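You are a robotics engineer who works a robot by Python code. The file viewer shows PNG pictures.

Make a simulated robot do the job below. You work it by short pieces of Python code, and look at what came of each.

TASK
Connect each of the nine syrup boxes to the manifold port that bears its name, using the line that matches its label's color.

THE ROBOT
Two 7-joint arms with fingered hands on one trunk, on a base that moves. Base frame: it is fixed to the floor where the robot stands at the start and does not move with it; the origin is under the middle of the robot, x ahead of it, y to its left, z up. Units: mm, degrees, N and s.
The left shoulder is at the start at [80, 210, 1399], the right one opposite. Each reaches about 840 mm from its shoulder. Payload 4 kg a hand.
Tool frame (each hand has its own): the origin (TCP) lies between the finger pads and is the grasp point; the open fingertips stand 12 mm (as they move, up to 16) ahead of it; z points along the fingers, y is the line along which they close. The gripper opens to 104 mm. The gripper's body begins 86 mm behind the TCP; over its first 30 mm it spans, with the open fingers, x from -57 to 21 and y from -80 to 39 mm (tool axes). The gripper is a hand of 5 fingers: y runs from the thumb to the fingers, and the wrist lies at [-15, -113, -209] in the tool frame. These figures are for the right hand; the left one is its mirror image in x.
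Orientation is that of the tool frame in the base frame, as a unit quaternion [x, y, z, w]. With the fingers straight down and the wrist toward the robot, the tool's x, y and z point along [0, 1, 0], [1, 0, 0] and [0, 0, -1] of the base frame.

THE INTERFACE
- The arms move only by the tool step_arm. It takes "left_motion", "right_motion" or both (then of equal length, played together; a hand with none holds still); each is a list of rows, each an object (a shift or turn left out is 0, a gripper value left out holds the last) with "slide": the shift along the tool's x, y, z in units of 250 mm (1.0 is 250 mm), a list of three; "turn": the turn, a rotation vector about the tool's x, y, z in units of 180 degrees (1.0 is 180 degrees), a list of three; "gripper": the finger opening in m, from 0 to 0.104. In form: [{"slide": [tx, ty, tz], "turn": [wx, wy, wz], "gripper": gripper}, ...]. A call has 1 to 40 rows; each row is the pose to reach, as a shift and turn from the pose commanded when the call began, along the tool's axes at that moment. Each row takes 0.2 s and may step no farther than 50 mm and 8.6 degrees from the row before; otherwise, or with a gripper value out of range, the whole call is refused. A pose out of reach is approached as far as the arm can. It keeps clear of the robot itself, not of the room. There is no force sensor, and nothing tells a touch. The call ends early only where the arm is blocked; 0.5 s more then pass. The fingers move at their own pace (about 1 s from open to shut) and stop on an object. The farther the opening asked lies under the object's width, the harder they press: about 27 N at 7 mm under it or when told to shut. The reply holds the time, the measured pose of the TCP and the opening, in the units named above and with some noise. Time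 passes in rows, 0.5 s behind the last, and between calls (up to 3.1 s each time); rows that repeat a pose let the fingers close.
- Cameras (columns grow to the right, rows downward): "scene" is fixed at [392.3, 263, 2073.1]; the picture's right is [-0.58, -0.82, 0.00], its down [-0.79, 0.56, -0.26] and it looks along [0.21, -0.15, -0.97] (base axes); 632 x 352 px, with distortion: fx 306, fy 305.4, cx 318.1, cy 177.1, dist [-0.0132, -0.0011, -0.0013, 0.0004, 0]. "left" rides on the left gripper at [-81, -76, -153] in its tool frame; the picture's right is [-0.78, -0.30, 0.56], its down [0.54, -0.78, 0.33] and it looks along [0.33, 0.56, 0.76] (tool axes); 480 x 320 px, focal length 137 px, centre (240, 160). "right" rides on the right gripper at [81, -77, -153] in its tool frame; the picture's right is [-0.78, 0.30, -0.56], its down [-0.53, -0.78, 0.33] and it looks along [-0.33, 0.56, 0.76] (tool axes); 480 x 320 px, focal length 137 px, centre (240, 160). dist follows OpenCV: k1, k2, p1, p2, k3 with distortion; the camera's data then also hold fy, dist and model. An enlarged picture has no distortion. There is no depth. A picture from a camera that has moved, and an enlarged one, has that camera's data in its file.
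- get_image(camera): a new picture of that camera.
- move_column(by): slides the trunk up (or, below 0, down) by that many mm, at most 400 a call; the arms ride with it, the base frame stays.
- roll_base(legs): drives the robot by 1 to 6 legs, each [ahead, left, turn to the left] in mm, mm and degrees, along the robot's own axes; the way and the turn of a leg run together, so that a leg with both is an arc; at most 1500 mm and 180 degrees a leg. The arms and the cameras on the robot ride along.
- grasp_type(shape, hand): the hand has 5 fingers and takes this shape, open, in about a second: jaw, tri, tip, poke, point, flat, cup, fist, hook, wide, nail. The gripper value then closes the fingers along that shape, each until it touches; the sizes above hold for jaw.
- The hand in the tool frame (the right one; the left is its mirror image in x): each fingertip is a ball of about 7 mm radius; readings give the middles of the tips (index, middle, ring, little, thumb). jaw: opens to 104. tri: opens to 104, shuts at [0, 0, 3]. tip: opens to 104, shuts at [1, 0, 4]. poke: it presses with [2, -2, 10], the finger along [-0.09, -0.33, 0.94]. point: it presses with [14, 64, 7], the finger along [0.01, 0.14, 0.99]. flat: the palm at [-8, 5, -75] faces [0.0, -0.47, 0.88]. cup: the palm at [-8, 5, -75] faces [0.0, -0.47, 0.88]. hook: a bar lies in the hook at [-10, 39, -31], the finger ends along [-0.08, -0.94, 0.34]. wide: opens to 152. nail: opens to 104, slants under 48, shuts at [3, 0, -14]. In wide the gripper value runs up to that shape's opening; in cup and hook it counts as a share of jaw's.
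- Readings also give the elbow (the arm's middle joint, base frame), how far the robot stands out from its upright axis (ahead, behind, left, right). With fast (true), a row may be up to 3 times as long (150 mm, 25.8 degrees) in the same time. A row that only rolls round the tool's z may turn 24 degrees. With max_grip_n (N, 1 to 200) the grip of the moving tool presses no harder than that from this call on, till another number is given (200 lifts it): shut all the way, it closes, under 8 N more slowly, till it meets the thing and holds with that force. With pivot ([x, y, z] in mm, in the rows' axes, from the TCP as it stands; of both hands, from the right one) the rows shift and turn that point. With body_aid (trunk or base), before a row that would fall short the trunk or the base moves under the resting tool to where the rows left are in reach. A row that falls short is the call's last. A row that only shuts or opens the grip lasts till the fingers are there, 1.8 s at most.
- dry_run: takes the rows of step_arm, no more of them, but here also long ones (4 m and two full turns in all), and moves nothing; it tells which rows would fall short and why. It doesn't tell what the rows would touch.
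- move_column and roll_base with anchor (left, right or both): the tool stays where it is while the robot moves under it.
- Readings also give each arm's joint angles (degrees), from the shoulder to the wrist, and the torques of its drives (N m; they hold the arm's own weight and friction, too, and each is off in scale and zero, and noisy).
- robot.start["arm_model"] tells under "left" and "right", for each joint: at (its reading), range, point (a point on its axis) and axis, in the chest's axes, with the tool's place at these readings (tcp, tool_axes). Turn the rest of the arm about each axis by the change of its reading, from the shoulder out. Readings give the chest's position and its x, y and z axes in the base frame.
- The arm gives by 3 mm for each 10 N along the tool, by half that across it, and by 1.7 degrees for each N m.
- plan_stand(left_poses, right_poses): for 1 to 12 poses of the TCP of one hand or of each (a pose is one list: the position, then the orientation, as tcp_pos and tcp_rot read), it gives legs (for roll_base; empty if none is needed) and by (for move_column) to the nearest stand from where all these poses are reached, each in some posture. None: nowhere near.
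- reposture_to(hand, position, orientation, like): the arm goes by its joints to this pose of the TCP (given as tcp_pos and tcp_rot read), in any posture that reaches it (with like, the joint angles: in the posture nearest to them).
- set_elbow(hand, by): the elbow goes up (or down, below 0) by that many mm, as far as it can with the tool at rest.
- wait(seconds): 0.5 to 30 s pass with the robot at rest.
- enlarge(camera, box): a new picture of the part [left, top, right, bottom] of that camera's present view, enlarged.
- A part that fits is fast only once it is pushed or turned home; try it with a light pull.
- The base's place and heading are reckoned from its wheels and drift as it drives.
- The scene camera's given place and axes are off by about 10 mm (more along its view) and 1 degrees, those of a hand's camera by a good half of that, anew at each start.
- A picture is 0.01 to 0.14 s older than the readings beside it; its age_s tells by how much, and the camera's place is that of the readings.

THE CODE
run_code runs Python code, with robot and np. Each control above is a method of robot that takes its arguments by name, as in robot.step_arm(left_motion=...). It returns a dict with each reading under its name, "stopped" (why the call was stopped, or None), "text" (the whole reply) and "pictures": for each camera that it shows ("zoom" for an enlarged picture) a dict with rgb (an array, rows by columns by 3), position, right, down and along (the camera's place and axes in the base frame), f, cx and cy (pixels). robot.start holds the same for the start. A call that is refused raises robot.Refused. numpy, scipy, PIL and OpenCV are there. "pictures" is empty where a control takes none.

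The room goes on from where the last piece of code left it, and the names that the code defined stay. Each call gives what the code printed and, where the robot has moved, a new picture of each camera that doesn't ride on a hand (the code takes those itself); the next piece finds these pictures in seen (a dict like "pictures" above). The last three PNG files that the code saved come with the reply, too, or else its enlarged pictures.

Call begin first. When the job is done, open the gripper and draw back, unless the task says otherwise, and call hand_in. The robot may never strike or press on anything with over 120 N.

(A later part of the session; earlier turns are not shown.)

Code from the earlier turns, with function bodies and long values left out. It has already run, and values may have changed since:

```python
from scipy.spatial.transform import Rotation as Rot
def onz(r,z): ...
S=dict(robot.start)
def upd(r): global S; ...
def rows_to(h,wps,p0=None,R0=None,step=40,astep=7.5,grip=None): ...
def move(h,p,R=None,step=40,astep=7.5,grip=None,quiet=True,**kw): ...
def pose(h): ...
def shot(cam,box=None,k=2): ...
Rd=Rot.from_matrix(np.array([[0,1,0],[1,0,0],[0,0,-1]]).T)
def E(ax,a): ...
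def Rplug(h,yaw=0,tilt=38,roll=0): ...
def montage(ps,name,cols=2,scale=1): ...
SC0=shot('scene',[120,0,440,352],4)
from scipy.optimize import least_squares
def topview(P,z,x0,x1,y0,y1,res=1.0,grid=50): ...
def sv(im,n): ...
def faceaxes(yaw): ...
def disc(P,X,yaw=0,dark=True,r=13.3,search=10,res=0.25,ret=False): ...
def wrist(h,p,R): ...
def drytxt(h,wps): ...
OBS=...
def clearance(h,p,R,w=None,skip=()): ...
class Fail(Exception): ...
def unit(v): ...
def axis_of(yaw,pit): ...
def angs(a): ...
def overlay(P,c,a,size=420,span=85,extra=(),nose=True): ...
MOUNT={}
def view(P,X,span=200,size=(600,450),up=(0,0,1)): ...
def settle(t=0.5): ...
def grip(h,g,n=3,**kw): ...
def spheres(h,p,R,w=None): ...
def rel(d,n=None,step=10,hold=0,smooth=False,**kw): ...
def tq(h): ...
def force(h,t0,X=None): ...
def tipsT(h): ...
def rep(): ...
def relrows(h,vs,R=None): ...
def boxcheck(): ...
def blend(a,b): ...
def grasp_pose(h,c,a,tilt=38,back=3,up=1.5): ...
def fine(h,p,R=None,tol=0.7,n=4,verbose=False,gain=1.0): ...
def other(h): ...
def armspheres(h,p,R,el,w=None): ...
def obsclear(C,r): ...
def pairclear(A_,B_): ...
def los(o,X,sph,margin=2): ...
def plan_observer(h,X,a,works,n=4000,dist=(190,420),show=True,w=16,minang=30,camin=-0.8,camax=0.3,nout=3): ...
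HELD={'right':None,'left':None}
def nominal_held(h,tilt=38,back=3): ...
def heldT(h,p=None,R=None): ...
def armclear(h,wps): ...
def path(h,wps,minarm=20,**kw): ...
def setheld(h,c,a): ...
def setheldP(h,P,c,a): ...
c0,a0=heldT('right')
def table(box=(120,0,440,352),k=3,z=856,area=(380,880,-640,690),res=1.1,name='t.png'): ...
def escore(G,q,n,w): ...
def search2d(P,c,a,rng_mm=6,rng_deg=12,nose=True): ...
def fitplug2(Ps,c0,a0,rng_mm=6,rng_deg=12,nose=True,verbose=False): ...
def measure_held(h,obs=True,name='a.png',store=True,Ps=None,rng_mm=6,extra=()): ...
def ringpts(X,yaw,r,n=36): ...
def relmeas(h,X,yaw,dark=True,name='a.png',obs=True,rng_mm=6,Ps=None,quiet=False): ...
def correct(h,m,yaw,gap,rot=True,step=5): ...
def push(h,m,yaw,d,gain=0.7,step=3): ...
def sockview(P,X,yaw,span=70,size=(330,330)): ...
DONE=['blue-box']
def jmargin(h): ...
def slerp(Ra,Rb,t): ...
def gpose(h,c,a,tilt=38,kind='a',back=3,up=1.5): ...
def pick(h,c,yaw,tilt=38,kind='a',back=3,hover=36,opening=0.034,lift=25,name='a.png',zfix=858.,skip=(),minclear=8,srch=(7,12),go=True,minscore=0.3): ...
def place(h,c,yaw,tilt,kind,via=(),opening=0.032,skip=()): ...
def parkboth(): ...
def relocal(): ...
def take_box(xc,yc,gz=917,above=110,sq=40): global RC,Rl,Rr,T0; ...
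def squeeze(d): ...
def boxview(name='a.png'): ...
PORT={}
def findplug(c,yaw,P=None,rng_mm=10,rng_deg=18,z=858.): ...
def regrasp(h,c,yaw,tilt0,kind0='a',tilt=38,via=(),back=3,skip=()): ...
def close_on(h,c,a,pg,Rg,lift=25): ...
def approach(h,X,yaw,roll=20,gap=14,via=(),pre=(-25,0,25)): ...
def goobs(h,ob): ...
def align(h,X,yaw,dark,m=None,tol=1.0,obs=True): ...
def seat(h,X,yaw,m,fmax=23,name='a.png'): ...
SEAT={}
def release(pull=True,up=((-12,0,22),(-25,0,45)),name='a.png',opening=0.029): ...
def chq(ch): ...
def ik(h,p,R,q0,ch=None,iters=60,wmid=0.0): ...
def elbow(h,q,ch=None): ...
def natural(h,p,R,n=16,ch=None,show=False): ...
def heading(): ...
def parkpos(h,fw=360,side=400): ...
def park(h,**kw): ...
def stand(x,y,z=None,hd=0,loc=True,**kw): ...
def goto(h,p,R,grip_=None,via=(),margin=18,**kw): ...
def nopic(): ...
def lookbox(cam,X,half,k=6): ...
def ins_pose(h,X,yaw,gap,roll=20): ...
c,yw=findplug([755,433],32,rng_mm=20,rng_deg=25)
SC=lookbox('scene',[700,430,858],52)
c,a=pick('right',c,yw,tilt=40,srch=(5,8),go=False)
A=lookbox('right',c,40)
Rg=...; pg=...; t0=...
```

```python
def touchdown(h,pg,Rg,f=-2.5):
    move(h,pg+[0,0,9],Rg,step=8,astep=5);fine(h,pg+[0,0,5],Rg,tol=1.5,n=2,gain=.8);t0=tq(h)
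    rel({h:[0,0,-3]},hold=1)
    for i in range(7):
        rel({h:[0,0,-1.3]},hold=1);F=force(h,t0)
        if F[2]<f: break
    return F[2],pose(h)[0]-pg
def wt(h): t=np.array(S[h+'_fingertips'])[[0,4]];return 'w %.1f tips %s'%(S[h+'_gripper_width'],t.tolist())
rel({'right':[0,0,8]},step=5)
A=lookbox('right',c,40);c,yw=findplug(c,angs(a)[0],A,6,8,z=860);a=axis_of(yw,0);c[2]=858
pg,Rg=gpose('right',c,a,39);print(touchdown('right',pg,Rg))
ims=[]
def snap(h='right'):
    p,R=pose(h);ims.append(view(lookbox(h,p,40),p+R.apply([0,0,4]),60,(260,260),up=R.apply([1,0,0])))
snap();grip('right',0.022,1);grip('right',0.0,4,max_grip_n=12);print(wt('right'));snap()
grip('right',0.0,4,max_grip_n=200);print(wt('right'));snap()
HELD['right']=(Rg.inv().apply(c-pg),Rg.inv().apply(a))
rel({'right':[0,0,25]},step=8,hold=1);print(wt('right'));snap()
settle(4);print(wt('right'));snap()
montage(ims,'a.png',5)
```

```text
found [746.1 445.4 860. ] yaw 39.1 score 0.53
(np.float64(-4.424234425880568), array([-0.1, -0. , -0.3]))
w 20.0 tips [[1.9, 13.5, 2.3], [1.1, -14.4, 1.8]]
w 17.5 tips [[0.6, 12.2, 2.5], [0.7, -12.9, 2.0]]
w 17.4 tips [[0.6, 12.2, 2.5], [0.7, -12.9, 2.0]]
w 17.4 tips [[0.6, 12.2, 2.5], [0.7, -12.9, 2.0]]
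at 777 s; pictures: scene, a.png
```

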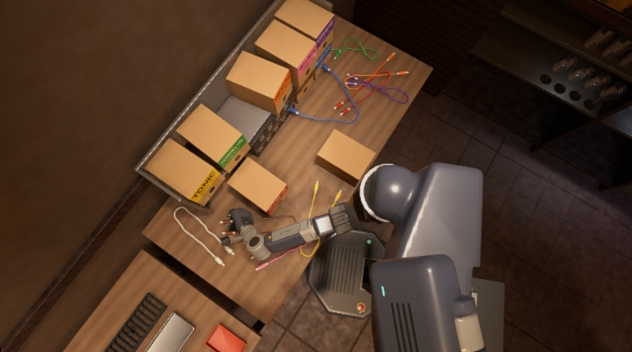

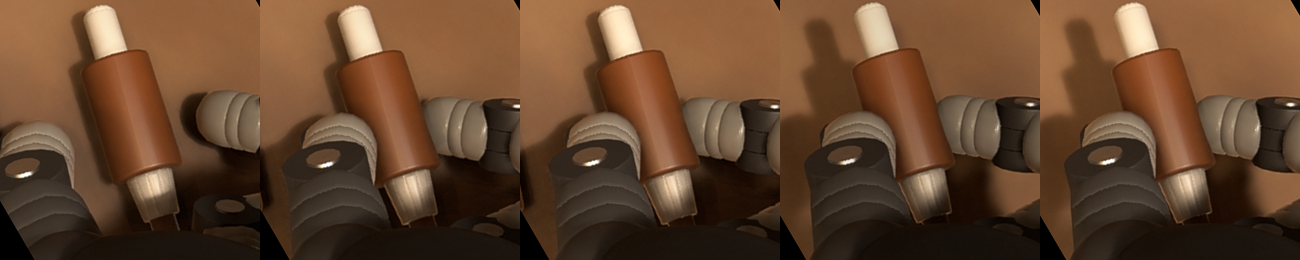

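```python
def holding(h,minw=5):
    w=S[h+'_gripper_width']
    if w<minw: raise Fail('lost the plug, w %.1f'%w)
    return w
def carry(h,wps,step=25,astep=5,**kw):
    ws=[]
    for wp in wps:
        path(h,[wp],step=step,astep=astep,quiet=True,**kw);ws.append(holding(h))
    print('carried, w',ws,'J',np.round(S[h+'_joint angles']).astype(int).tolist())
X=PORT['tea']
for k in PORT: PORT[k]=PORT[k]+[-1.5,0,1.5]
carry('right',[([735,440,950],Rplug('right',35,39,0)),([700,420,1035],Rplug('right',25,39,10)),([665,280,1040],Rplug('right',5,39,20)),([690,110,1025],Rplug('right',-10,39,20))])
X=PORT['tea']
w1,w2=approach('right',X,.6,roll=20);holding('right')
A=shot('right',None,1).save('a.png')
```

```text
carried, w [17.4, 15.0, 15.9, 16.3] J [-2, -6, 19, 115, -28, -86, 124]
clear (np.float64(21.2), 'table', 10) (np.float64(11.3), 'lower', 0)
right at [764.9  77.5 887.7] err [-2.2 -0.5  0. ] ang 0.3 clear (np.float64(21.2), 'table', 10) J [4, 3, 28, 81, -23, -51, 110] elbow [ 325.  171. 1086.]
at 787 s; pictures: scene, a.png
```

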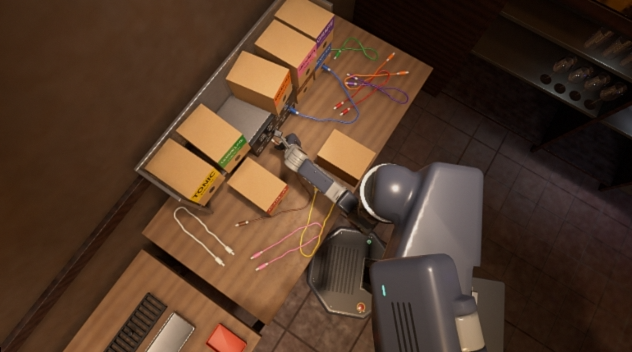

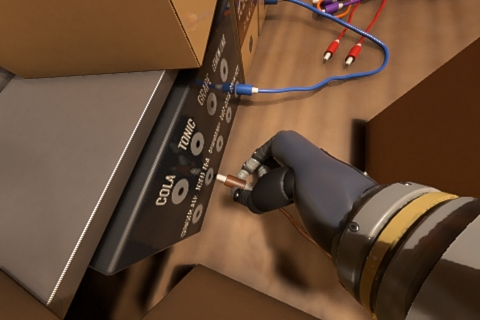

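```python
def observe(h,X,yaw,works,**kw):
    kw.setdefault('dist',(200,480))
    ob=plan_observer(h,np.array(X)-axis_of(yaw,0)*8,axis_of(yaw,0),works,nout=5,**kw)
    if not goobs(h,ob): raise Fail('no observer pose')
goto('left',[560,520,1150],E('z',-10)*E('y',-30)*Rd)
observe('left',X,.6,[w1,w2])
_s2=search2d
def search2d(P,c,a,rng_mm=6,rng_deg=12,nose=True): return _s2(P,c,a,rng_mm,rng_deg,nose)
def relmeas0(h,X,yaw,dark,name='a.png'):
    """first measurement: allow for a plug that has turned in the pinch"""
    c0,a0=heldT(h);A=lookbox(h,c0+a0*10,40);p,R=pose(h);piv=p+R.apply([0,0,3.5]);zt=unit(A.pos-piv);best=None
    for th in(-18,-9,0,9,18):
        dR=Rot.from_rotvec(zt*np.radians(th));c=piv+dR.apply(c0-piv);a=dR.apply(a0)
        u,s=search2d(A,c,a,6,6)
        if best is None or s>best[0]: best=(s,c,a)
    setheld(h,best[1],best[2])
    return relmeas(h,X,yaw,dark,name=name)
m=relmeas0('right',X,.6,False)
```

```text
obs [ 675.  401. 1014.] cam [ 523.  313. 1084.] ang 44 D 418 [  0.  23. -67.  82. -37. -47.  52.]
  obs [ 759.  340. 1063.] cam [ 573.  340. 1102.] ang 43 D 412 [-21.  26. -30.  56.  10.  15.  19.]
  obs [622. 395. 945.] cam [ 523.  313. 1084.] ang 44 D 418 [  75.  -26. -100.   82.  -35.  -37.   20.]
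  obs [ 641.  312. 1027.] cam [ 456.  285. 1056.] ang 47 D 441 [  6.  13. -75.  72.  67.  33. -41.]
  obs [ 723.  309. 1068.] cam [ 533.  312. 1077.] ang 44 D 407 [-13.  26. -48.  72. -17.  -9.   8.]
left at [ 675.6  400.  1015.7] err [ 0.4 -0.6  2.1] ang 0.2 clear (np.float64(63.3), 'cola', 1) J [-1, 22, -65, 83, -37, -47, 50] elbow [ 247.  606. 1104.]
gap 14.0 left -4.4 up 8.0 | yaw -6.8 pitch 14.6 | disc [0.92, 0.91] plug [0.58, 0.43] res [-0.3  0.3 -0.3  0.2 -0.   0.5] shift [[-0.2, 1.7, -0.2], [0.2, -0.5, 0.9]] held [4.2 1.4 8.4] w 15.8
at 794 s; pictures: scene, a.png
```

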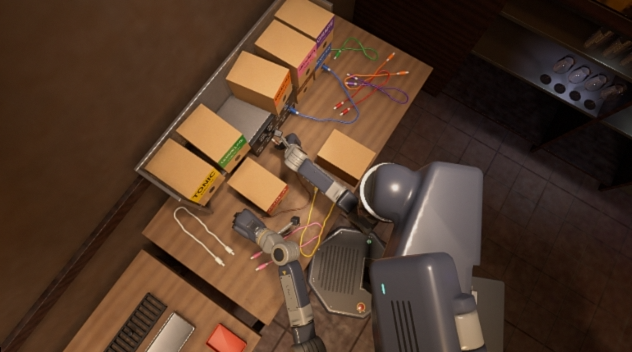

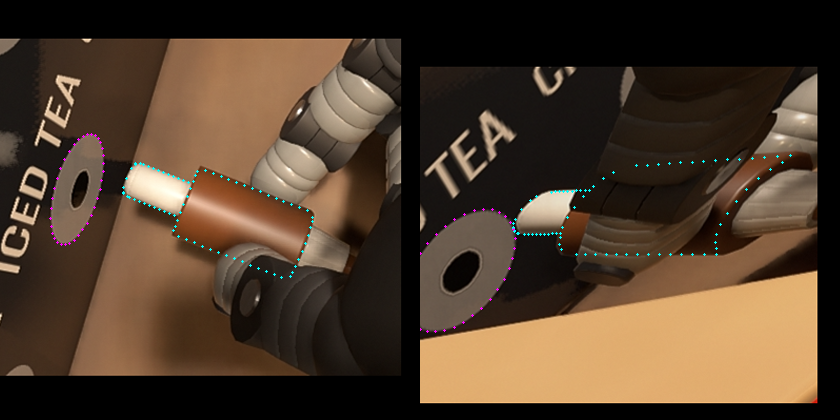

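```python
def final_clear(h,m,yaw):
    n=axis_of(yaw,0);p,R=pose(h);c,a=heldT(h);tip=c+a*28;ax=np.cross(a,n);dR=Rot.from_rotvec(ax)
    return clearance(h,tip-m['tip']+n*14+dR.apply(p-tip),dR*R,14)
_align=align
def align(h,X,yaw,dark,m,minc=1,**kw):
    cl=final_clear(h,m,yaw);print('clearance when seated',cl)
    if cl[0]<minc: raise Fail('too tight')
    return _align(h,X,yaw,dark,m,**kw)
m=align('right',X,.6,False,m);seat('right',X,.6,m)
```

```text
clearance when seated (np.float64(13.5), 'lower', 0)
gap 5.5 left 0.3 up 5.9 | yaw -0.7 pitch 23.5 | disc [0.83, 0.75] plug [0.44, 0.32] res [-0.6  0.4 -0.6  0.2 -0.2  0.9] shift [[1.1, 3.0, -0.0], [0.4, -0.2, 0.9]] held [ 2.2  4.5 11.2] w 15.2
gap 4.4 left 6.9 up 3.3 | yaw 13.4 pitch 5.4 | disc [0.26, 0.48] plug [0.17, 0.3] res [ 5.9 -3.5 -0.3 -2.2  3.9  0.3] shift [[-0.1, 3.4, -0.2], [0.4, -0.3, 0.9]] held [ 3.5  5.2 11.5] w 14.1
gap 5.4 left 3.6 up 4.5 | yaw 15.8 pitch 10.9 | disc [0.3, 0.53] plug [0.03, 0.24] res [ 2.  -1.9 -0.3 -0.9  1.6  0.2] shift [[3.0, -4.1, -1.5], [0.4, -0.3, 0.9]] held [-0.6  2.8 10.7] w 16.8
gap 17.0 left 9.2 up -3.0 | yaw 25.6 pitch 0.3 | disc [0.21, 0.46] plug [0.01, 0.24] res [ 2.1 -2.8 -0.4 -1.3  1.8 -0.5] shift [[-5.6, -3.7, 2.3], [-0.8, -0.7, -0.4]] held [ 7.3  2.1 10.7] w 14.1
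gap 6.2 left 16.2 up 2.8 | yaw 21.0 pitch 17.4 | disc [0.17, 0.4] plug [0.02, 0.29] res [ 0.2  0.3 -0.3  0.1  0.   0.4] shift [[-2.7, 11.2, 5.0], [-0.3, -1.0, 0.8]] held [16.3  3.9 10.9] w 13.4
Traceback (most recent call last):
  File "code91", line 10, in <module>
    m=align('right',X,.6,False,m);seat('right',X,.6,m)
  File "code91", line 9, in align
    return _align(h,X,yaw,dark,m,**kw)
  File "code77", line 5, in align
    if max(abs(m['lat']),abs(m['up']),abs(m['gap']-5))>14: raise Fail('far off')
                                                           ^^^^^^^^^^^^^^^^^^^^^
Fail: far off
at 808 s; pictures: scene, 841_zoom.png, 843_zoom.png, 844_zoom.png
```

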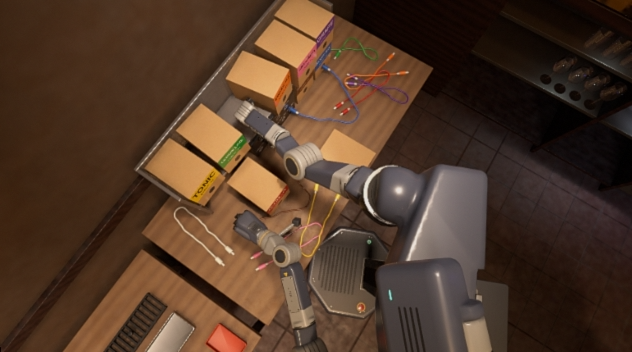

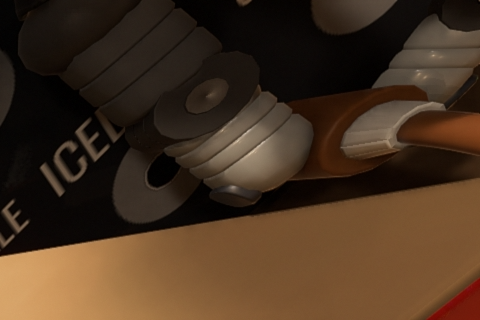

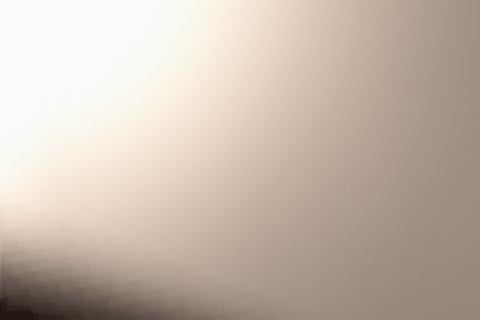

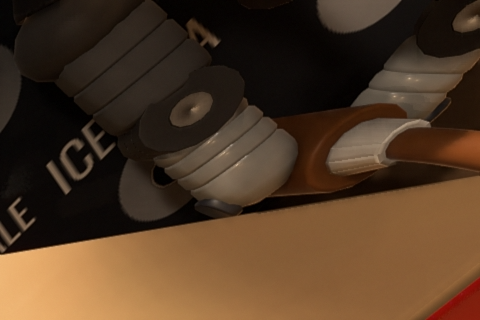

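```python
p,R=pose('right');print(p,R.as_matrix().round(2),'cam',p+R.apply(MOUNT['right'][0]),'wrist',wrist('right',p,R),wt('right'))
C_,r_=spheres('right',p,R)
for k,(lo,hi) in OBS.items():
    d=np.linalg.norm(np.maximum(0,np.maximum(np.array(lo)-C_,C_-np.array(hi))),axis=1)-r_
    if d.min()<15: print(k,d.min().round(1),d.argmin())
print(S['right_joint angles'],S['right_joint torques'])
B=lookbox('left',[790,60,980],120,3);sv(view(B,[790,60,980],330,(700,600)),'a.png')
```

```text
[777.   84.4 888.3] [[ 0.7 -0.7 -0. ]
 [-0.6 -0.7  0.3]
 [-0.2 -0.2 -0.9]] cam [ 892.5   34.1 1029.6] wrist [ 849.1  100.8 1115.1] w 13.4 tips [[1.9, 11.3, 3.5], [-8.6, -11.1, 1.0]]
lower -6.4 7
shelf -17.0 17
ginger -27.0 20
lemon 14.4 19
[28.7, 58.6, 29.9, 9.4, -39.7, -91.5, 121.0] [-2.72, 23.85, -1.26, 7.7, 0.07, 5.34, -0.15]
at 808 s; pictures: a.png
```

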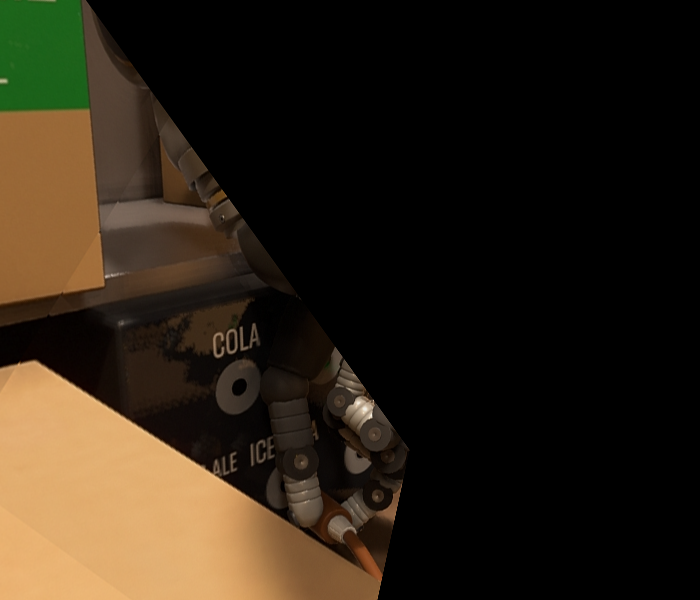

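```python
rel({'right':[-45,3,6]},step=8);print(S['right_joint torques'],pose('right')[0])
rel({'right':[-35,2,12]},step=12);print(S['right_joint torques'],pose('right')[0],clearance('right',*pose('right')))
p,R=pose('right')
path('right',[([715,80,925],Rplug('right',0,39,20))],minclear=-8,step=10,astep=4)
print(wt('right'))
c0,a0=nominal_held('right');HELD['right']=(c0,a0);c0,a0=heldT('right')
A=lookbox('right',c0+a0*10,40);B=lookbox('left',c0+a0*10,40)
SC=lookbox('scene',[880,-30,1100],80,4)
montage([overlay(A,c0,a0),overlay(B,c0,a0)],'a.png',2)
montage([topview(SC0,1138,770,1030,-270,330,0.9,50),topview(SC,1138,770,1030,-270,330,0.9,50)],'b.png',2)
```

```text
[-0.41, 12.93, -1.78, 3.93, -0.39, -0.48, 0.01] [738.6  84.4 904.9]
[-0.41, 11.36, -1.81, 3.92, -0.3, -0.6, -0.04] [703.9  87.3 917.4] (np.float64(-27.0), 'ginger', 20)
Traceback (most recent call last):
  File "code93", line 5, in <module>
    path('right',[([715,80,925],Rplug('right',0,39,20))],minclear=-8,step=10,astep=4)
    ~~~~^^^^^^^^^^^^^^^^^^^^^^^^^^^^^^^^^^^^^^^^^^^^^^^^^^^^^^^^^^^^^^^^^^^^^^^^^^^^^
  File "code44", line 13, in path
    return _path(h,wps,**kw)
  File "code20", line 32, in path
    if cl[0]<minclear: raise Fail('clearance %s'%(cl,))
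                       ^^^^^^^^^^^^^^^^^^^^^^^^^^^^^^^^
Fail: clearance (np.float64(-24.0), 'ginger', 20)
at 811 s; pictures: scene
```

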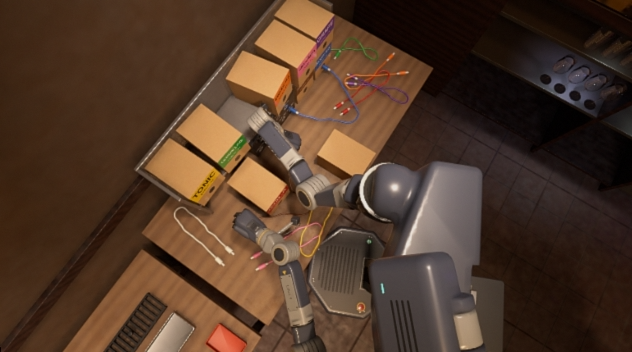

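```python
rel({'right':[-52,12,10]},step=12);print(pose('right')[0],clearance('right',*pose('right')))
path('right',[([715,85,930],Rplug('right',0,39,20))],minclear=-3,step=10,astep=4)
print(wt('right'))
HELD['right']=nominal_held('right');c0,a0=heldT('right')
A=lookbox('right',c0+a0*10,40);B=lookbox('left',c0+a0*10,40)
SC=lookbox('scene',[880,-30,1100],80,4)
montage([overlay(A,c0,a0),overlay(B,c0,a0)],'a.png',2)
montage([topview(SC0,1138,770,1030,-270,330,0.9,50),topview(SC,1138,770,1030,-270,330,0.9,50)],'b.png',2)
```

```text
[652.5  99.4 928.8] (np.float64(-3.7), 'ginger', 20)
right at [714.7  84.5 929. ] err [-0.3 -0.5 -1. ] ang 0.1 clear (np.float64(2.0), 'ginger', 20) J [-16, -10, 40, 98, -18, -60, 117] elbow [ 268.  127. 1093.]
w 12.7 tips [[1.2, 10.7, 3.1], [-8.1, -13.3, 1.7]]
at 820 s; pictures: scene, a.png, b.png
```

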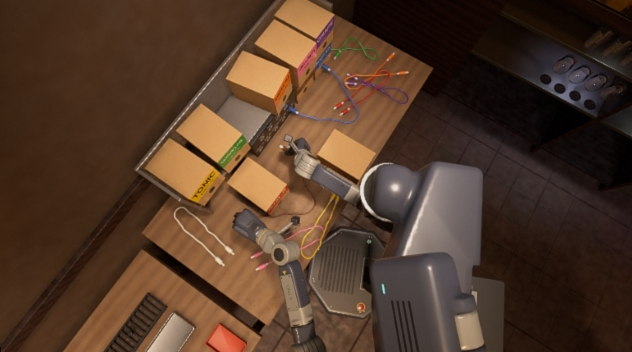

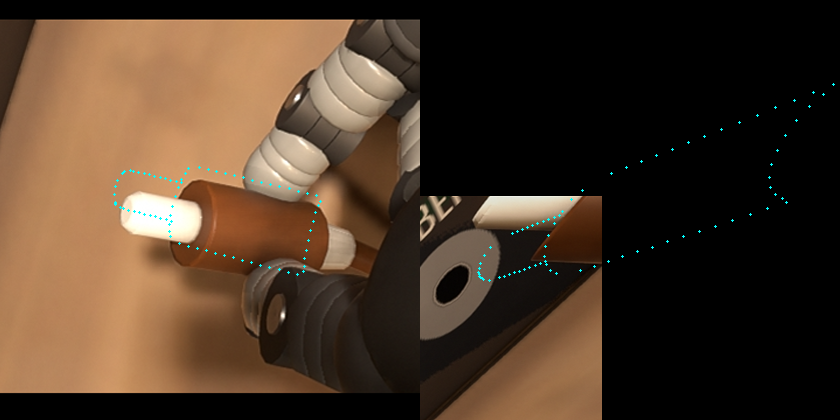

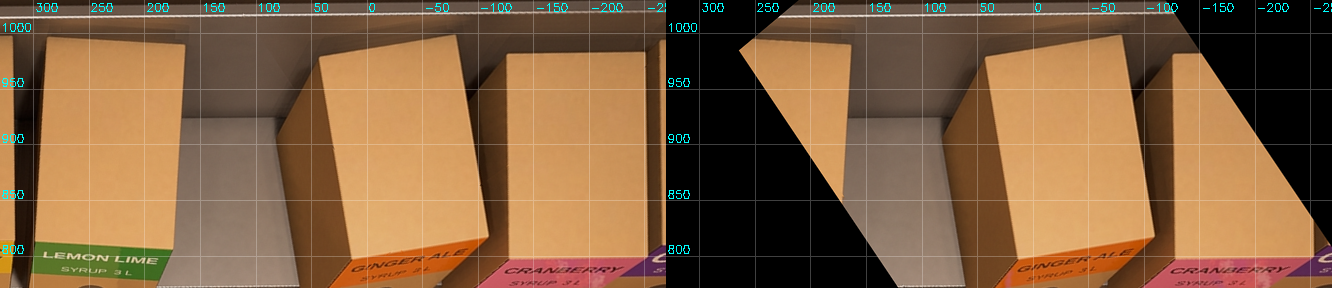

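```python
p,R=pose('right')
ob=plan_observer('left',p+[10,0,-3],axis_of(0,0),[(p,R)],dist=(180,380),nout=5,camin=-0.65)
goobs('left',ob)
B=lookbox('left',p+[-40,20,-20],80,5);sv(view(B,p+[-50,20,-20],260,(800,560)),'a.png')
SC=table((160,100,371,276),3,area=(380,850,-50,650),res=0.9)
```

```text
obs [ 711.  375. 1007.] cam [ 695.  326. 1189.] ang 39 D 358 [-23.  60. -44.  39.  38. -70.  28.]
  obs [ 596.  279. 1044.] cam [ 719.  331. 1179.] ang 42 D 353 [-30.  53. -20.  39.  52. -95.  64.]
  obs [ 761.  155. 1191.] cam [ 684.  328. 1178.] ang 40 D 352 [-27.  81. -94.  33. -23.  40.  14.]
  obs [ 735.  317. 1033.] cam [ 751.  289. 1219.] ang 35 D 358 [-36.  60. -28.  37.  15. -75.  77.]
  obs [ 558.  234. 1036.] cam [ 710.  252. 1147.] ang 34 D 278 [ -44.   62.  -12.   24.   38. -103.   80.]
left at [ 713.   374.5 1008.8] err [ 1.7 -0.5  2.2] ang 0.5 clear (np.float64(32.5), 'tonic', 15) J [-23, 59, -41, 40, 36, -72, 28] elbow [ 406.  563. 1216.]
at 826 s; pictures: scene, a.png, t.png
```

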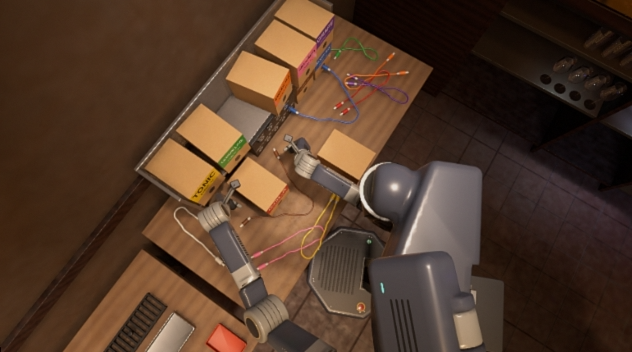

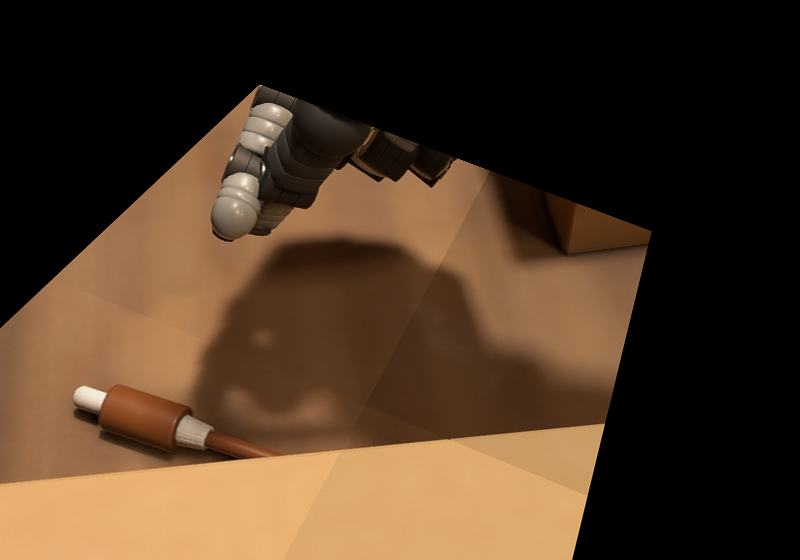

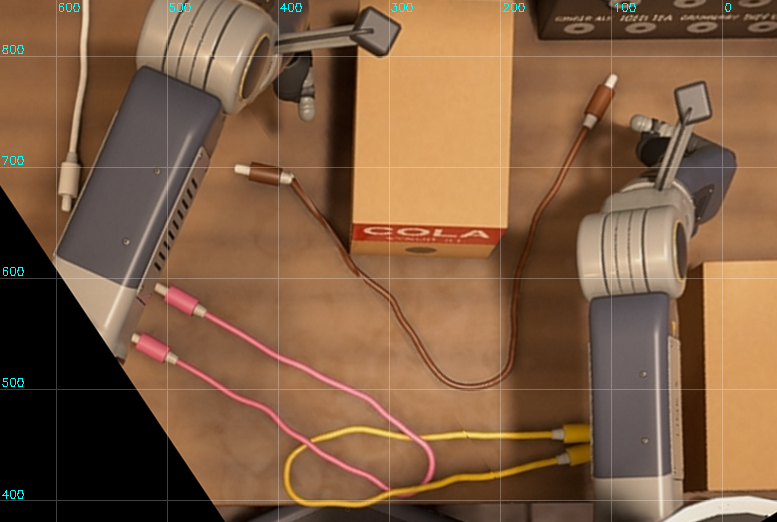

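```python
HELD['right']=None;grip('right',0.034,1)
def close_on(h,c,a,pg,Rg,lift=22,ims=None):
    move(h,pg+[0,0,22],Rg,step=12,astep=5)
    f,e=touchdown(h,pg,Rg)
    grip(h,0.022,1);grip(h,0.0,4,max_grip_n=12);w1=S[h+'_gripper_width'];grip(h,0.0,4,max_grip_n=200)
    HELD[h]=(Rg.inv().apply(c-pg),Rg.inv().apply(a))
    rel({h:[0,0,lift]},step=6,hold=1)
    c1,a1=heldT(h);A=lookbox(h,c1+a1*8,40);montage((ims or [])+[overlay(A,c1,a1,size=300)],'a.png',2)
    print('touch F %.1f'%f,'err',e,'w',w1,wt(h))
def pick(h,c,yaw,tilt=39,kind='a',back=6,hover=36,dyaw=0,lift=22,skip=(),minclear=8,srch=(7,12),go=True,minscore=0.33):
    a=axis_of(yaw,0);c=np.array([c[0],c[1],858.]);up=np.array([0,0,2.])
    pg,Rg=gpose(h,c,axis_of(yaw+dyaw,0),tilt,kind,back)
    cl=clearance(h,pg,Rg,34,('table',)+tuple(skip))
    if cl[0]<6: raise Fail('clearance %s'%(cl,))
    cv=Rg.apply(MOUNT[h][0]);hv=cv/cv[2]*hover
    path(h,[(pg+hv,Rg)],grip=0.034,quiet=True,step=25,skip=skip,minclear=minclear)
    t=drytxt(h,[(pg-[0,0,6],Rg)])
    if 'every row' not in t: raise Fail(t)
    A=lookbox(h,c+a*8,40);c=c+up
    for sr in(srch,(1.5,3)):
        u,s=search2d(A,c,a,*sr);q=[onz(A.ray(*v),860) for v in u];a=unit(q[2]-q[0]);c=q[1]-a*14
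    print('plug',c,'yaw %.1f score %.2f'%(angs(a)[0],s));ims=[overlay(A,c,a,size=300)];montage(ims,'a.png',1)
    c=c-up
    if s<minscore: raise Fail('poor fit')
    if not go: return c,a
    gy=angs(a)[0] if dyaw==0 else yaw+dyaw
    ag=axis_of(gy,0);pg,Rg=gpose(h,c-a*back+ag*back,ag,tilt,kind,back)
    cl=clearance(h,pg,Rg,34,('table',)+tuple(skip))
    if cl[0]<4: raise Fail('clearance %s'%(cl,))
    close_on(h,c-a*back+ag*back+[0,0,1],ag,pg,Rg,lift,ims)
p,R=pose('left');goto('left',[600,480,1150],E('z',0)*E('y',-30)*Rd,via=[(p+[-50,10,110],R)])
park('left',side=330);park('right',fw=330,side=350)
stand(170,320,1385,0,loc=False)
stand(200,-20,1385,0)
c,yw=findplug([757,110],-28)
pg,Rg=gpose('left',c,axis_of(yw-15,0),39,'a',6);print(clearance('left',pg,Rg,34,('table',)));natural('left',pg,Rg,show=2)
SC=table(k=3)
```

```text
left at [ 596.3  481.6 1153. ] err [-3.7  1.6  3. ] ang 0.2 clear (np.float64(36.4), 'tonic', 15) J [25, 14, -68, 120, -13, -63, 25] elbow [ 182.  605. 1091.]
  (reposture: left hand would fall short: row 1 (row 1: the arm would meet the robot's body; short by 18 )
left at [ 361.6  772.  1275.5] J [87, 29, -24, 136, 73, -97, -14] elbow [ 102.  664. 1116.]
right at [ 690.3   84.7 1130.1] J [8, 9, 24, 128, -20, -100, 91] elbow [ 352.  178. 1085.]
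right at [ 617.6  141.5 1276. ] J [93, 29, -20, 134, 81, -101, -18] elbow [ 371.   39. 1113.]
chest [ 170.1  319.  1384.8] heading -0.1
drift [0.12, 1.97, -0.15] n 471 med 0.43
chest [ 198.1  -22.9 1385.1] heading -0.2
found [756.6 111.7 858. ] yaw -28.7 score 0.53
(np.float64(5.8), 'cola', 14)
    35 66 [ 21.   5. -35.  68. -31. -27.  97.] [ 283.  201. 1086.]
    35 66 [ 27.   6. -42.  68. -32. -27.  99.] [ 285.  205. 1086.]
at 848 s; pictures: scene, t.png
```

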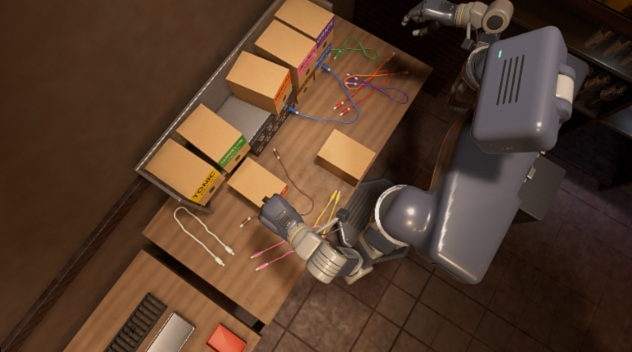

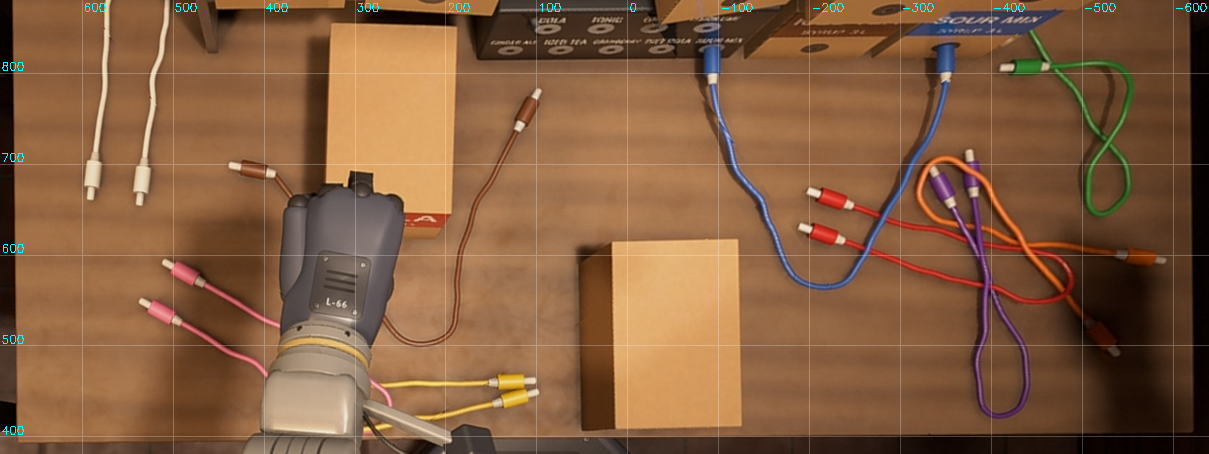

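```python
for d in(-15,-12,-9,-6): print(d,clearance('left',*gpose('left',c,axis_of(yw+d,0),39,'a',6),34,('table',)))
goto('left',[735,100,1040],Rplug('left',-40,39),0.034)
pick('left',c,yw,dyaw=-11,srch=(5,8),minclear=5)
```

```text
-15 (np.float64(5.8), 'cola', 14)
-12 (np.float64(8.3), 'cola', 15)
-9 (np.float64(10.9), 'cola', 15)
-6 (np.float64(3.9), 'diet', 19)
plug [756.8 108.7 860. ] yaw -28.4 score 0.49
touch F -4.8 err [ 0.2  0.  -1.1] w 19.5 w 14.7 tips [[-0.5, 11.9, 3.1], [-1.9, -14.8, 2.6]]
at 865 s; pictures: scene, a.png
```

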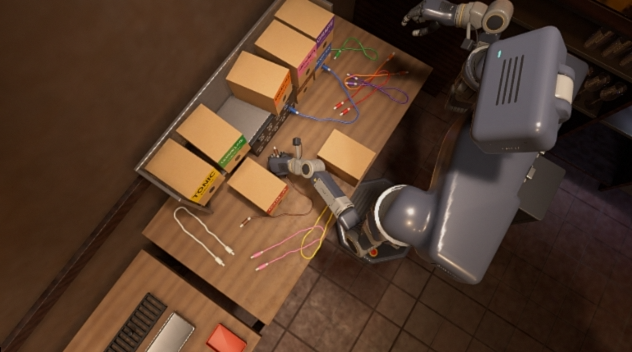

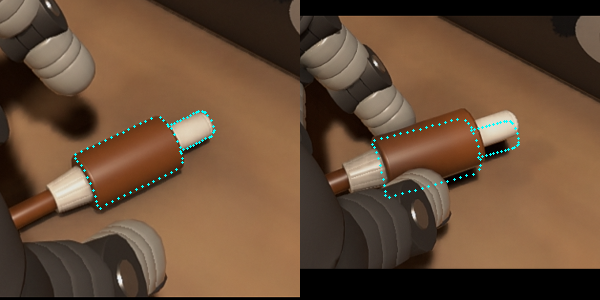

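```python
def relmeas(h,X,yaw,dark=True,name='a.png',rng_mm=6,rng_deg=12,Ps=None,quiet=False):
    c0,a0=heldT(h);n,eu,ev=faceaxes(yaw);X=np.array(X,float);mid=(c0+a0*5+X)/2
    if Ps is None: Ps=[lookbox(h,mid,40),lookbox(other(h),mid,40)]
    sh=[];ds=[]
    for P in Ps:
        Y,s=disc(P,X,yaw,dark,search=10);d=unit(X-P.pos);dv=X-Y;dv=dv-d*(dv@d)
        P.pos0=P.pos0+dv;sh.append(dv);ds.append(round(float(s),2))
    c,a,s,e=fitplug2(Ps,c0+sh[0],a0,rng_mm,rng_deg)
    tip=c+a*28-X;an=angs(a)
    ok=min(ds)>0.48 and s[0]>0.3 and s[1]>0.27 and np.abs(e).max()<1.6
    out=dict(gap=-tip@n,lat=-tip@eu,up=tip[2],dyaw=an[0]-yaw,pitch=an[1],c=c,a=a,tip=tip,sh=sh,Ps=Ps,ok=ok)
    if ok: setheld(h,c-sh[0],a)
    if not quiet: print('%s gap %.1f left %.1f up %.1f | yaw %.1f pitch %.1f |'%('ok ' if ok else 'BAD',out['gap'],out['lat'],out['up'],out['dyaw'],out['pitch']),'disc',ds,'plug',s,'res %.1f'%np.abs(e).max(),'held',R_(h).inv().apply(c-sh[0]-pose(h)[0]),'w',S[h+'_gripper_width'])
    if name or not ok: montage([overlay(P,c,a,size=380,extra=[ringpts(X,yaw,13.3)],span=100) for P in Ps],name or 'a.png',2)
    return out
def R_(h): return pose(h)[1]
def shift_turn(h,m,yaw,g,dR=None,minc=1.5):
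    """put the nose g mm before the socket's middle along the plug's own axis, the hand turned by dR"""
    p,R=pose(h);c,a=heldT(h);tip=c+a*28;dR=dR or Rot.identity();a2=dR.apply(a)
    pn=tip-m['tip']-a2*g+dR.apply(p-tip);Rn=dR*R
    cl=clearance(h,pn+axis_of(yaw,0)*(g+14),Rn,14)
    if cl[0]<minc: return cl
    rows=rows_to(h,[(pn,Rn)],step=5,astep=3);upd(robot.step_arm(**{h+'_motion':rows+rows[-1:]}));return None
def align(h,X,yaw,dark,m,tol=1.0,maxrot=14,rot=True):
    n=axis_of(yaw,0);R0=R_(h);prev=None
    for it in range(7):
        if not m['ok']: raise Fail('bad measurement')
        holding(h)
        if np.linalg.norm(m['tip'])>30: raise Fail('far off')
        ang=np.hypot(m['dyaw'],m['pitch']);g=-m['tip']@m['a'];off=m['tip']+m['a']*g;lat=np.linalg.norm(off)
        if prev is not None and ang>0.65*prev: rot=False
        prev=None
        if rot and ang>3.5 and it<3:
            dR=Rot.from_rotvec(np.cross(m['a'],n));tot=(dR*R_(h)*R0.inv()).magnitude()
            if np.degrees(tot)>maxrot: dR=Rot.from_rotvec(dR.as_rotvec()*np.clip((maxrot-np.degrees((R_(h)*R0.inv()).magnitude()))/np.degrees(dR.magnitude()),0,1));rot=False
            cl=shift_turn(h,m,yaw,6,dR)
            if cl is None: prev=ang;m=relmeas(h,X,yaw,dark,name=None);continue
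            print('  no room to turn',cl);rot=False
        if g<4+ang*0.06 and lat<tol+0.08*it: return m
        if g>7 or lat>3.5:
            cl=shift_turn(h,m,yaw,3.5+ang*0.06)
            if cl is not None: raise Fail('too tight %s'%(cl,))
        else: rel({h:-off*0.75+m['a']*max(-2,g-2.5-ang*0.06)},step=3,hold=1)
        m=relmeas(h,X,yaw,dark,name=None,rng_mm=5,rng_deg=9)
    if not m['ok']: raise Fail('bad measurement')
    return m
def seat(h,X,yaw,m,fmax=23,name='a.png'):
    n=axis_of(yaw,0);t0=tq(h);a=m['a'];g=-m['tip']@a;off=m['tip']+a*g
    p,R=pose(h);pin=p+R.apply([0,0,3.5]);c_,a_=heldT(h);Lp=(c_+a_*28-pin)@a_;pin0=pin-(c_+a_*28-m['tip'])   # pinch relative to the socket
    ims=[overlay(P,m['c'],m['a'],size=300,extra=[ringpts(X,yaw,13.3)]) for P in m['Ps']]
    def st():
        F=force(h,t0,heldT(h)[0]);return F@n,(pose(h)[0]-p+pin0)@n+Lp,F
    ang=np.degrees(np.arccos(a@n));e=3.0 if ang>5 else 4.5
    rel({h:a*(g+e)-off*.5},step=2.5,hold=1);f,d,F=st();log=[(f,d)]
    if ang>2.5:
        k=int(np.ceil(ang/3));vs=[(Lp-e)*(a-unit(a+(n-a)*i/k))+n*1.5*i/k for i in range(1,k+1)]
        upd(robot.step_arm(**{h+'_motion':relrows(h,vs+vs[-1:])}));f,d,F=st();log.append((f,d))
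    if f<6 or d>3:
        for i in range(9):
            rel({h:n*3},hold=1);f,d,F=st();log.append((f,d))
            if f>fmax or (f>15 and d>13.2) or d>22 or (f>8 and d<3.5): break
    print('push (N, depth)',[(int(round(a)),round(float(b),1)) for a,b in log],'F',F,'w',S[h+'_gripper_width'])
    ims.append(sockview(lookbox(h,X-n*14,40),X,yaw,size=(300,300)));ims.append(view(lookbox(other(h),X-n*14,40),X-n*14,70,(300,300)))
    montage(ims,name,4);SEAT.update(h=h,X=X,yaw=yaw,t0=t0)
X=PORT['tea']
carry('left',[([745,100,905],Rplug('left',-25,39,-15))],minclear=4)
w1,w2=approach('left',X,.6,roll=20,pre=(-12,0,8));holding('left')
grip('right',0.0,1)
goto('right',[620,-280,1120],E('z',20)*E('y',-30)*Rd)
observe('right',X,.6,[w1,w2],camin=-0.7,dist=(200,400))
m=relmeas0('left',X,.6,False)
```

```text
carried, w [14.7] J [38, 14, -67, 79, -19, -56, 122]
clear (np.float64(20.2), 'table', 10) (np.float64(14.5), 'lower', 0)
   every row is in reach [11.6, 24.7, -58.8, 66.9, -17.1, -75.3, 160.1]
    21 22 [-11.  25. -22.  55. -28. -66. 150.] [ 390.  172. 1105.]
left at [753.1  80.8 894.6] J [-7, 18, -26, 67, -29, -71, 150] elbow [ 351.  186. 1094.]
left at [762.5  80.7 888.3] err [-1.5  0.   1.6] ang 0.2 clear (np.float64(20.2), 'table', 10) J [-8, 20, -26, 63, -29, -69, 151] elbow [ 362.  185. 1096.]
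  obs [685. -64. 982.] cam [ 578. -207.  919.] ang 68 D 368 [  32.   30.  -59.   34.  140.  -88. -163.]
  obs [ 747. -180.  895.] cam [ 577. -199.  975.] ang 60 D 373 [  58.   14.  -60.   62.   99.  -36. -101.]
  obs [ 745.  -83. 1011.] cam [ 576. -150.  958.] ang 59 D 334 [  52.   17.  -69.   58.  147.  -55. -162.]
  obs [ 752. -230.  961.] cam [ 565. -219.  983.] ang 60 D 397 [  74.    8.  -65.   59.  140.  -47. -129.]
  obs [ 765. -149.  938.] cam [ 582. -157.  988.] ang 55 D 342 [  59.   11.  -66.   60.  143.  -33. -127.]
right at [685.4 -62.7 979.2] err [ 0.8  0.8 -2.4] ang 0.3 clear (np.float64(41.7), 'table', 20) J [31, 29, -54, 34, 136, -90, -162] elbow [ 383. -315. 1117.]
ok  gap 14.3 left 0.9 up 3.0 | yaw -2.6 pitch 3.6 | disc [0.86, 0.95] plug [0.5, 0.49] res 0.2 held [-6.2 -0.4  8.4] w 15.8
at 887 s; pictures: scene, a.png
```

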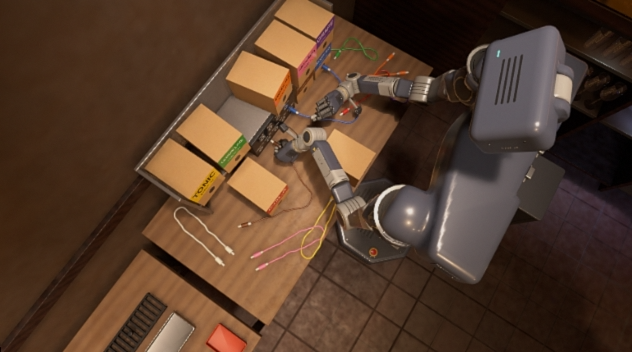

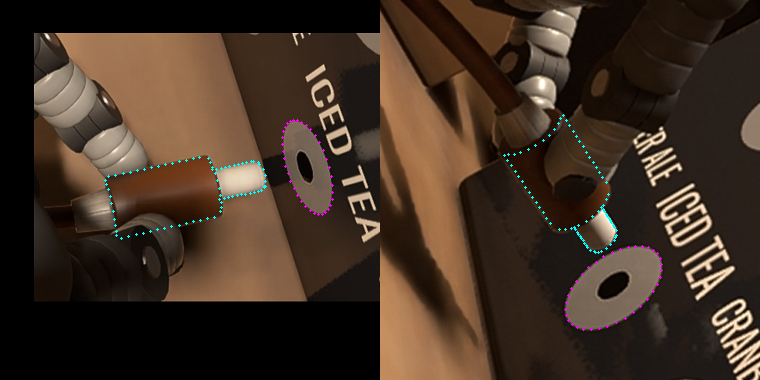

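```python
m=align('left',X,.6,False,m);seat('left',X,.6,m)
```

```text
ok  gap 5.1 left 1.3 up -0.4 | yaw 1.6 pitch -0.0 | disc [0.86, 0.83] plug [0.52, 0.39] res 0.3 held [-6.7  0.3 10.1] w 15.7
BAD gap 1.7 left -0.6 up -0.5 | yaw 0.9 pitch -0.4 | disc [0.72, 0.9] plug [0.51, 0.41] res 2.8 held [-7.  -0.4  8.9] w 15.7
Traceback (most recent call last):
  File "code99", line 2, in <module>
    m=align('left',X,.6,False,m);seat('left',X,.6,m)
  File "code98", line 28, in align
    if not m['ok']: raise Fail('bad measurement')
                    ^^^^^^^^^^^^^^^^^^^^^^^^^^^^^
Fail: bad measurement
at 896 s; pictures: scene, a.png
```

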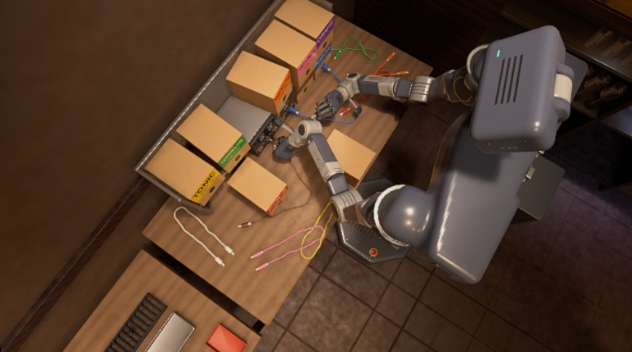

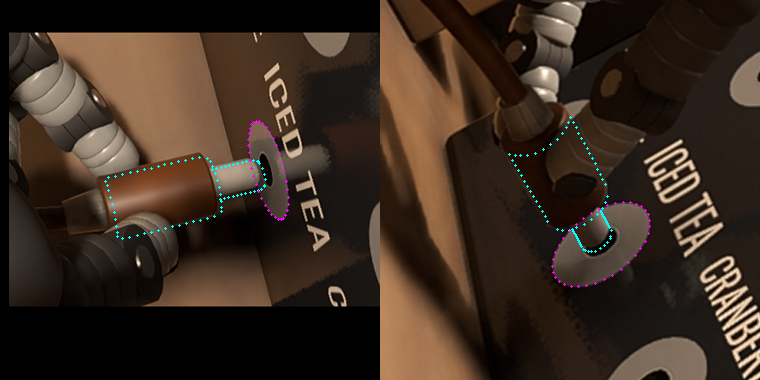

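```python
def fitplug2(Ps,c0,a0,rng_mm=6,rng_deg=12,nose=True,verbose=False):
    c,a=np.array(c0,float),unit(a0);y0=angs(a)
    for it in range(3):
        obs=[search2d(P,c,a,rng_mm if it==0 else 1.8,rng_deg if it==0 else 6,nose) for P in Ps]
        def res(x):
            cc=c0+x[:3];aa=axis_of(y0[0]+x[3],y0[1]+x[4]);o=[]
            for i,(P,(u,s)) in enumerate(zip(Ps,obs)):
                k=P.f/((cc-P.pos)@P.R.apply([0,0,1]));e=unit(u[2]-u[0]);dv=(P.proj(cc+aa*14)-u[1])/k
                d=unit(P.proj(cc+aa*28)-P.proj(cc-aa*10))
                o.append([dv@e/(.4 if i==0 else 2.2),(dv[0]*e[1]-dv[1]*e[0])/.4,np.degrees(d[0]*e[1]-d[1]*e[0])/.7])
            return np.r_[np.concatenate(o),x[:3]/5,x[3:]/8]
        r=least_squares(res,np.zeros(5));x=r.x;c=c0+x[:3];a=axis_of(y0[0]+x[3],y0[1]+x[4])
    return c,a,[round(float(o[1]),2) for o in obs],r.fun[:3*len(Ps)]
m=relmeas('left',X,.6,False,name=None)
m=align('left',X,.6,False,m);seat('left',X,.6,m)
```

```text
ok  gap 2.9 left 0.1 up -0.3 | yaw 0.9 pitch 0.2 | disc [0.72, 0.89] plug [0.49, 0.4] res 1.3 held [-6.2  0.4  8.1] w 15.7
push (N, depth) [(5, 3.8), (7, 5.8), (8, 7.7), (11, 8.5), (16, 10.0), (13, 14.0), (20, 14.5)] F [19.8  0.8 -6.5] w 13.6
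at 910 s; pictures: scene, a.png
```

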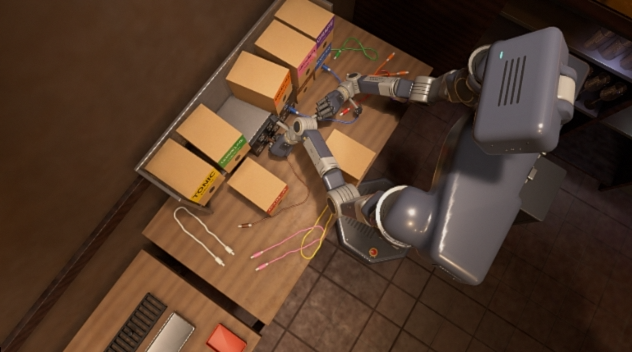

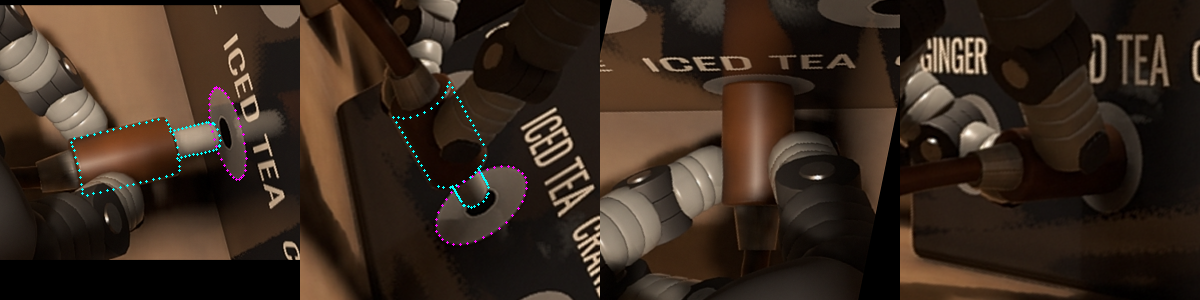

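```python
release();DONE.append('brown-port')
def unobserve(h):
    p,R=pose(h);s=1 if h=='left' else -1
    if p[2]<1110:
        for d in([-30,s*40,1130-p[2]],[0,0,1130-p[2]],[-60,s*100,1130-p[2]]):
            try: path(h,[(p+d,R)],quiet=True,minclear=12,minarm=12);break
            except Fail as e: print('  x',str(e)[:80])
def parkall():
    for h in('left','right'): unobserve(h)
    for h in('left','right'): park(h,fw=340,side=340)
parkall()
stand(170,320,1385,0,loc=False)
stand(170,320,1385,25)
SC=table((160,100,371,276),3,area=(380,850,-50,650),res=0.9)
```

```text
pull [19.8, 0.3, -5.0] moved -2.6
  (reposture: left hand would fall short: row 2 (row 2: the arm would meet the robot's body; short by 12 )
left at [ 541.6  317.  1275.2] J [84, 28, -15, 135, 77, -103, -17] elbow [ 285.  309. 1113.]
chest [ 171.7  317.8 1383.7] heading -0.4
drift [-0.81, -5.79, -0.09] n 204 med 0.24
chest [ 171.4  324.4 1383.6] heading 25.4
at 948 s; pictures: scene, a.png, t.png
```

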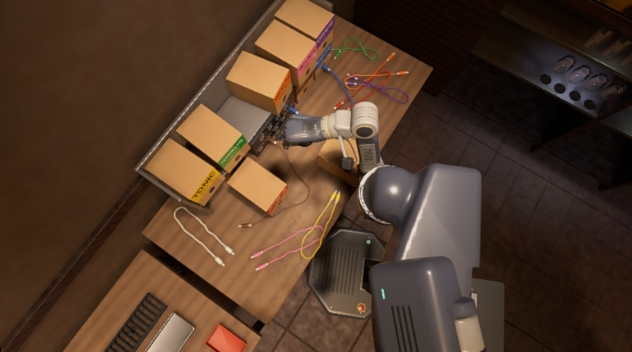

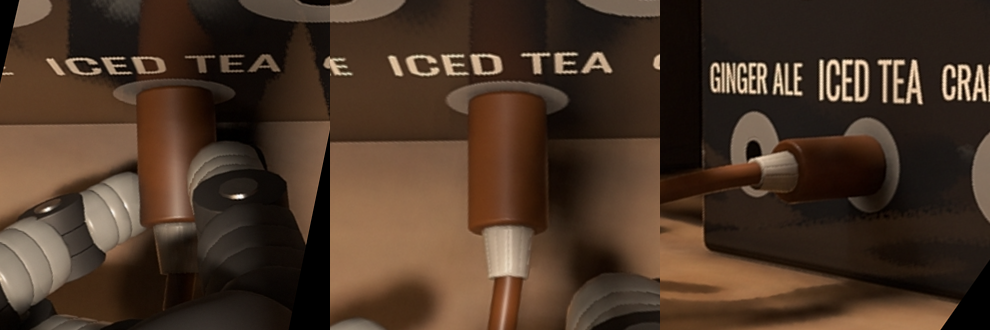

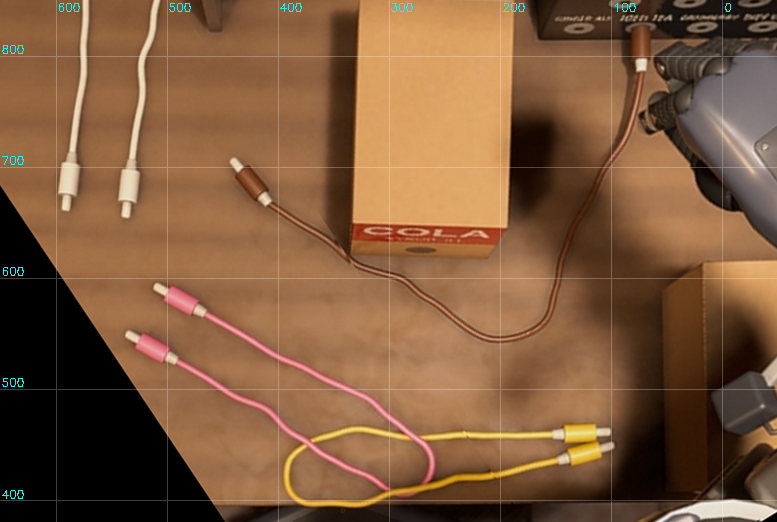

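```python
c,yw=findplug([580,490],62)
goto('right',[560,440,1000],Rplug('right',yw,39),0.034)
pick('right',c,yw,srch=(5,8))
```

```text
found [579.6 486.5 858. ] yaw 60.5 score 0.55
  (reposture: right hand would fall short: row 1, 2 (row 1: the arm would meet the robot's body; short b )
right at [ 559.5  439.4 1000.9] J [-1, -17, -37, 110, -52, -65, 112] elbow [ 245.  114. 1104.]
plug [579.  484.4 860. ] yaw 61.0 score 0.52
touch F -3.1 err [-0.3 -0.5  0.1] w 9.6 w 8.2 tips [[0.9, 10.7, 3.5], [1.1, -13.7, 2.4]]
at 967 s; pictures: scene, a.png
```

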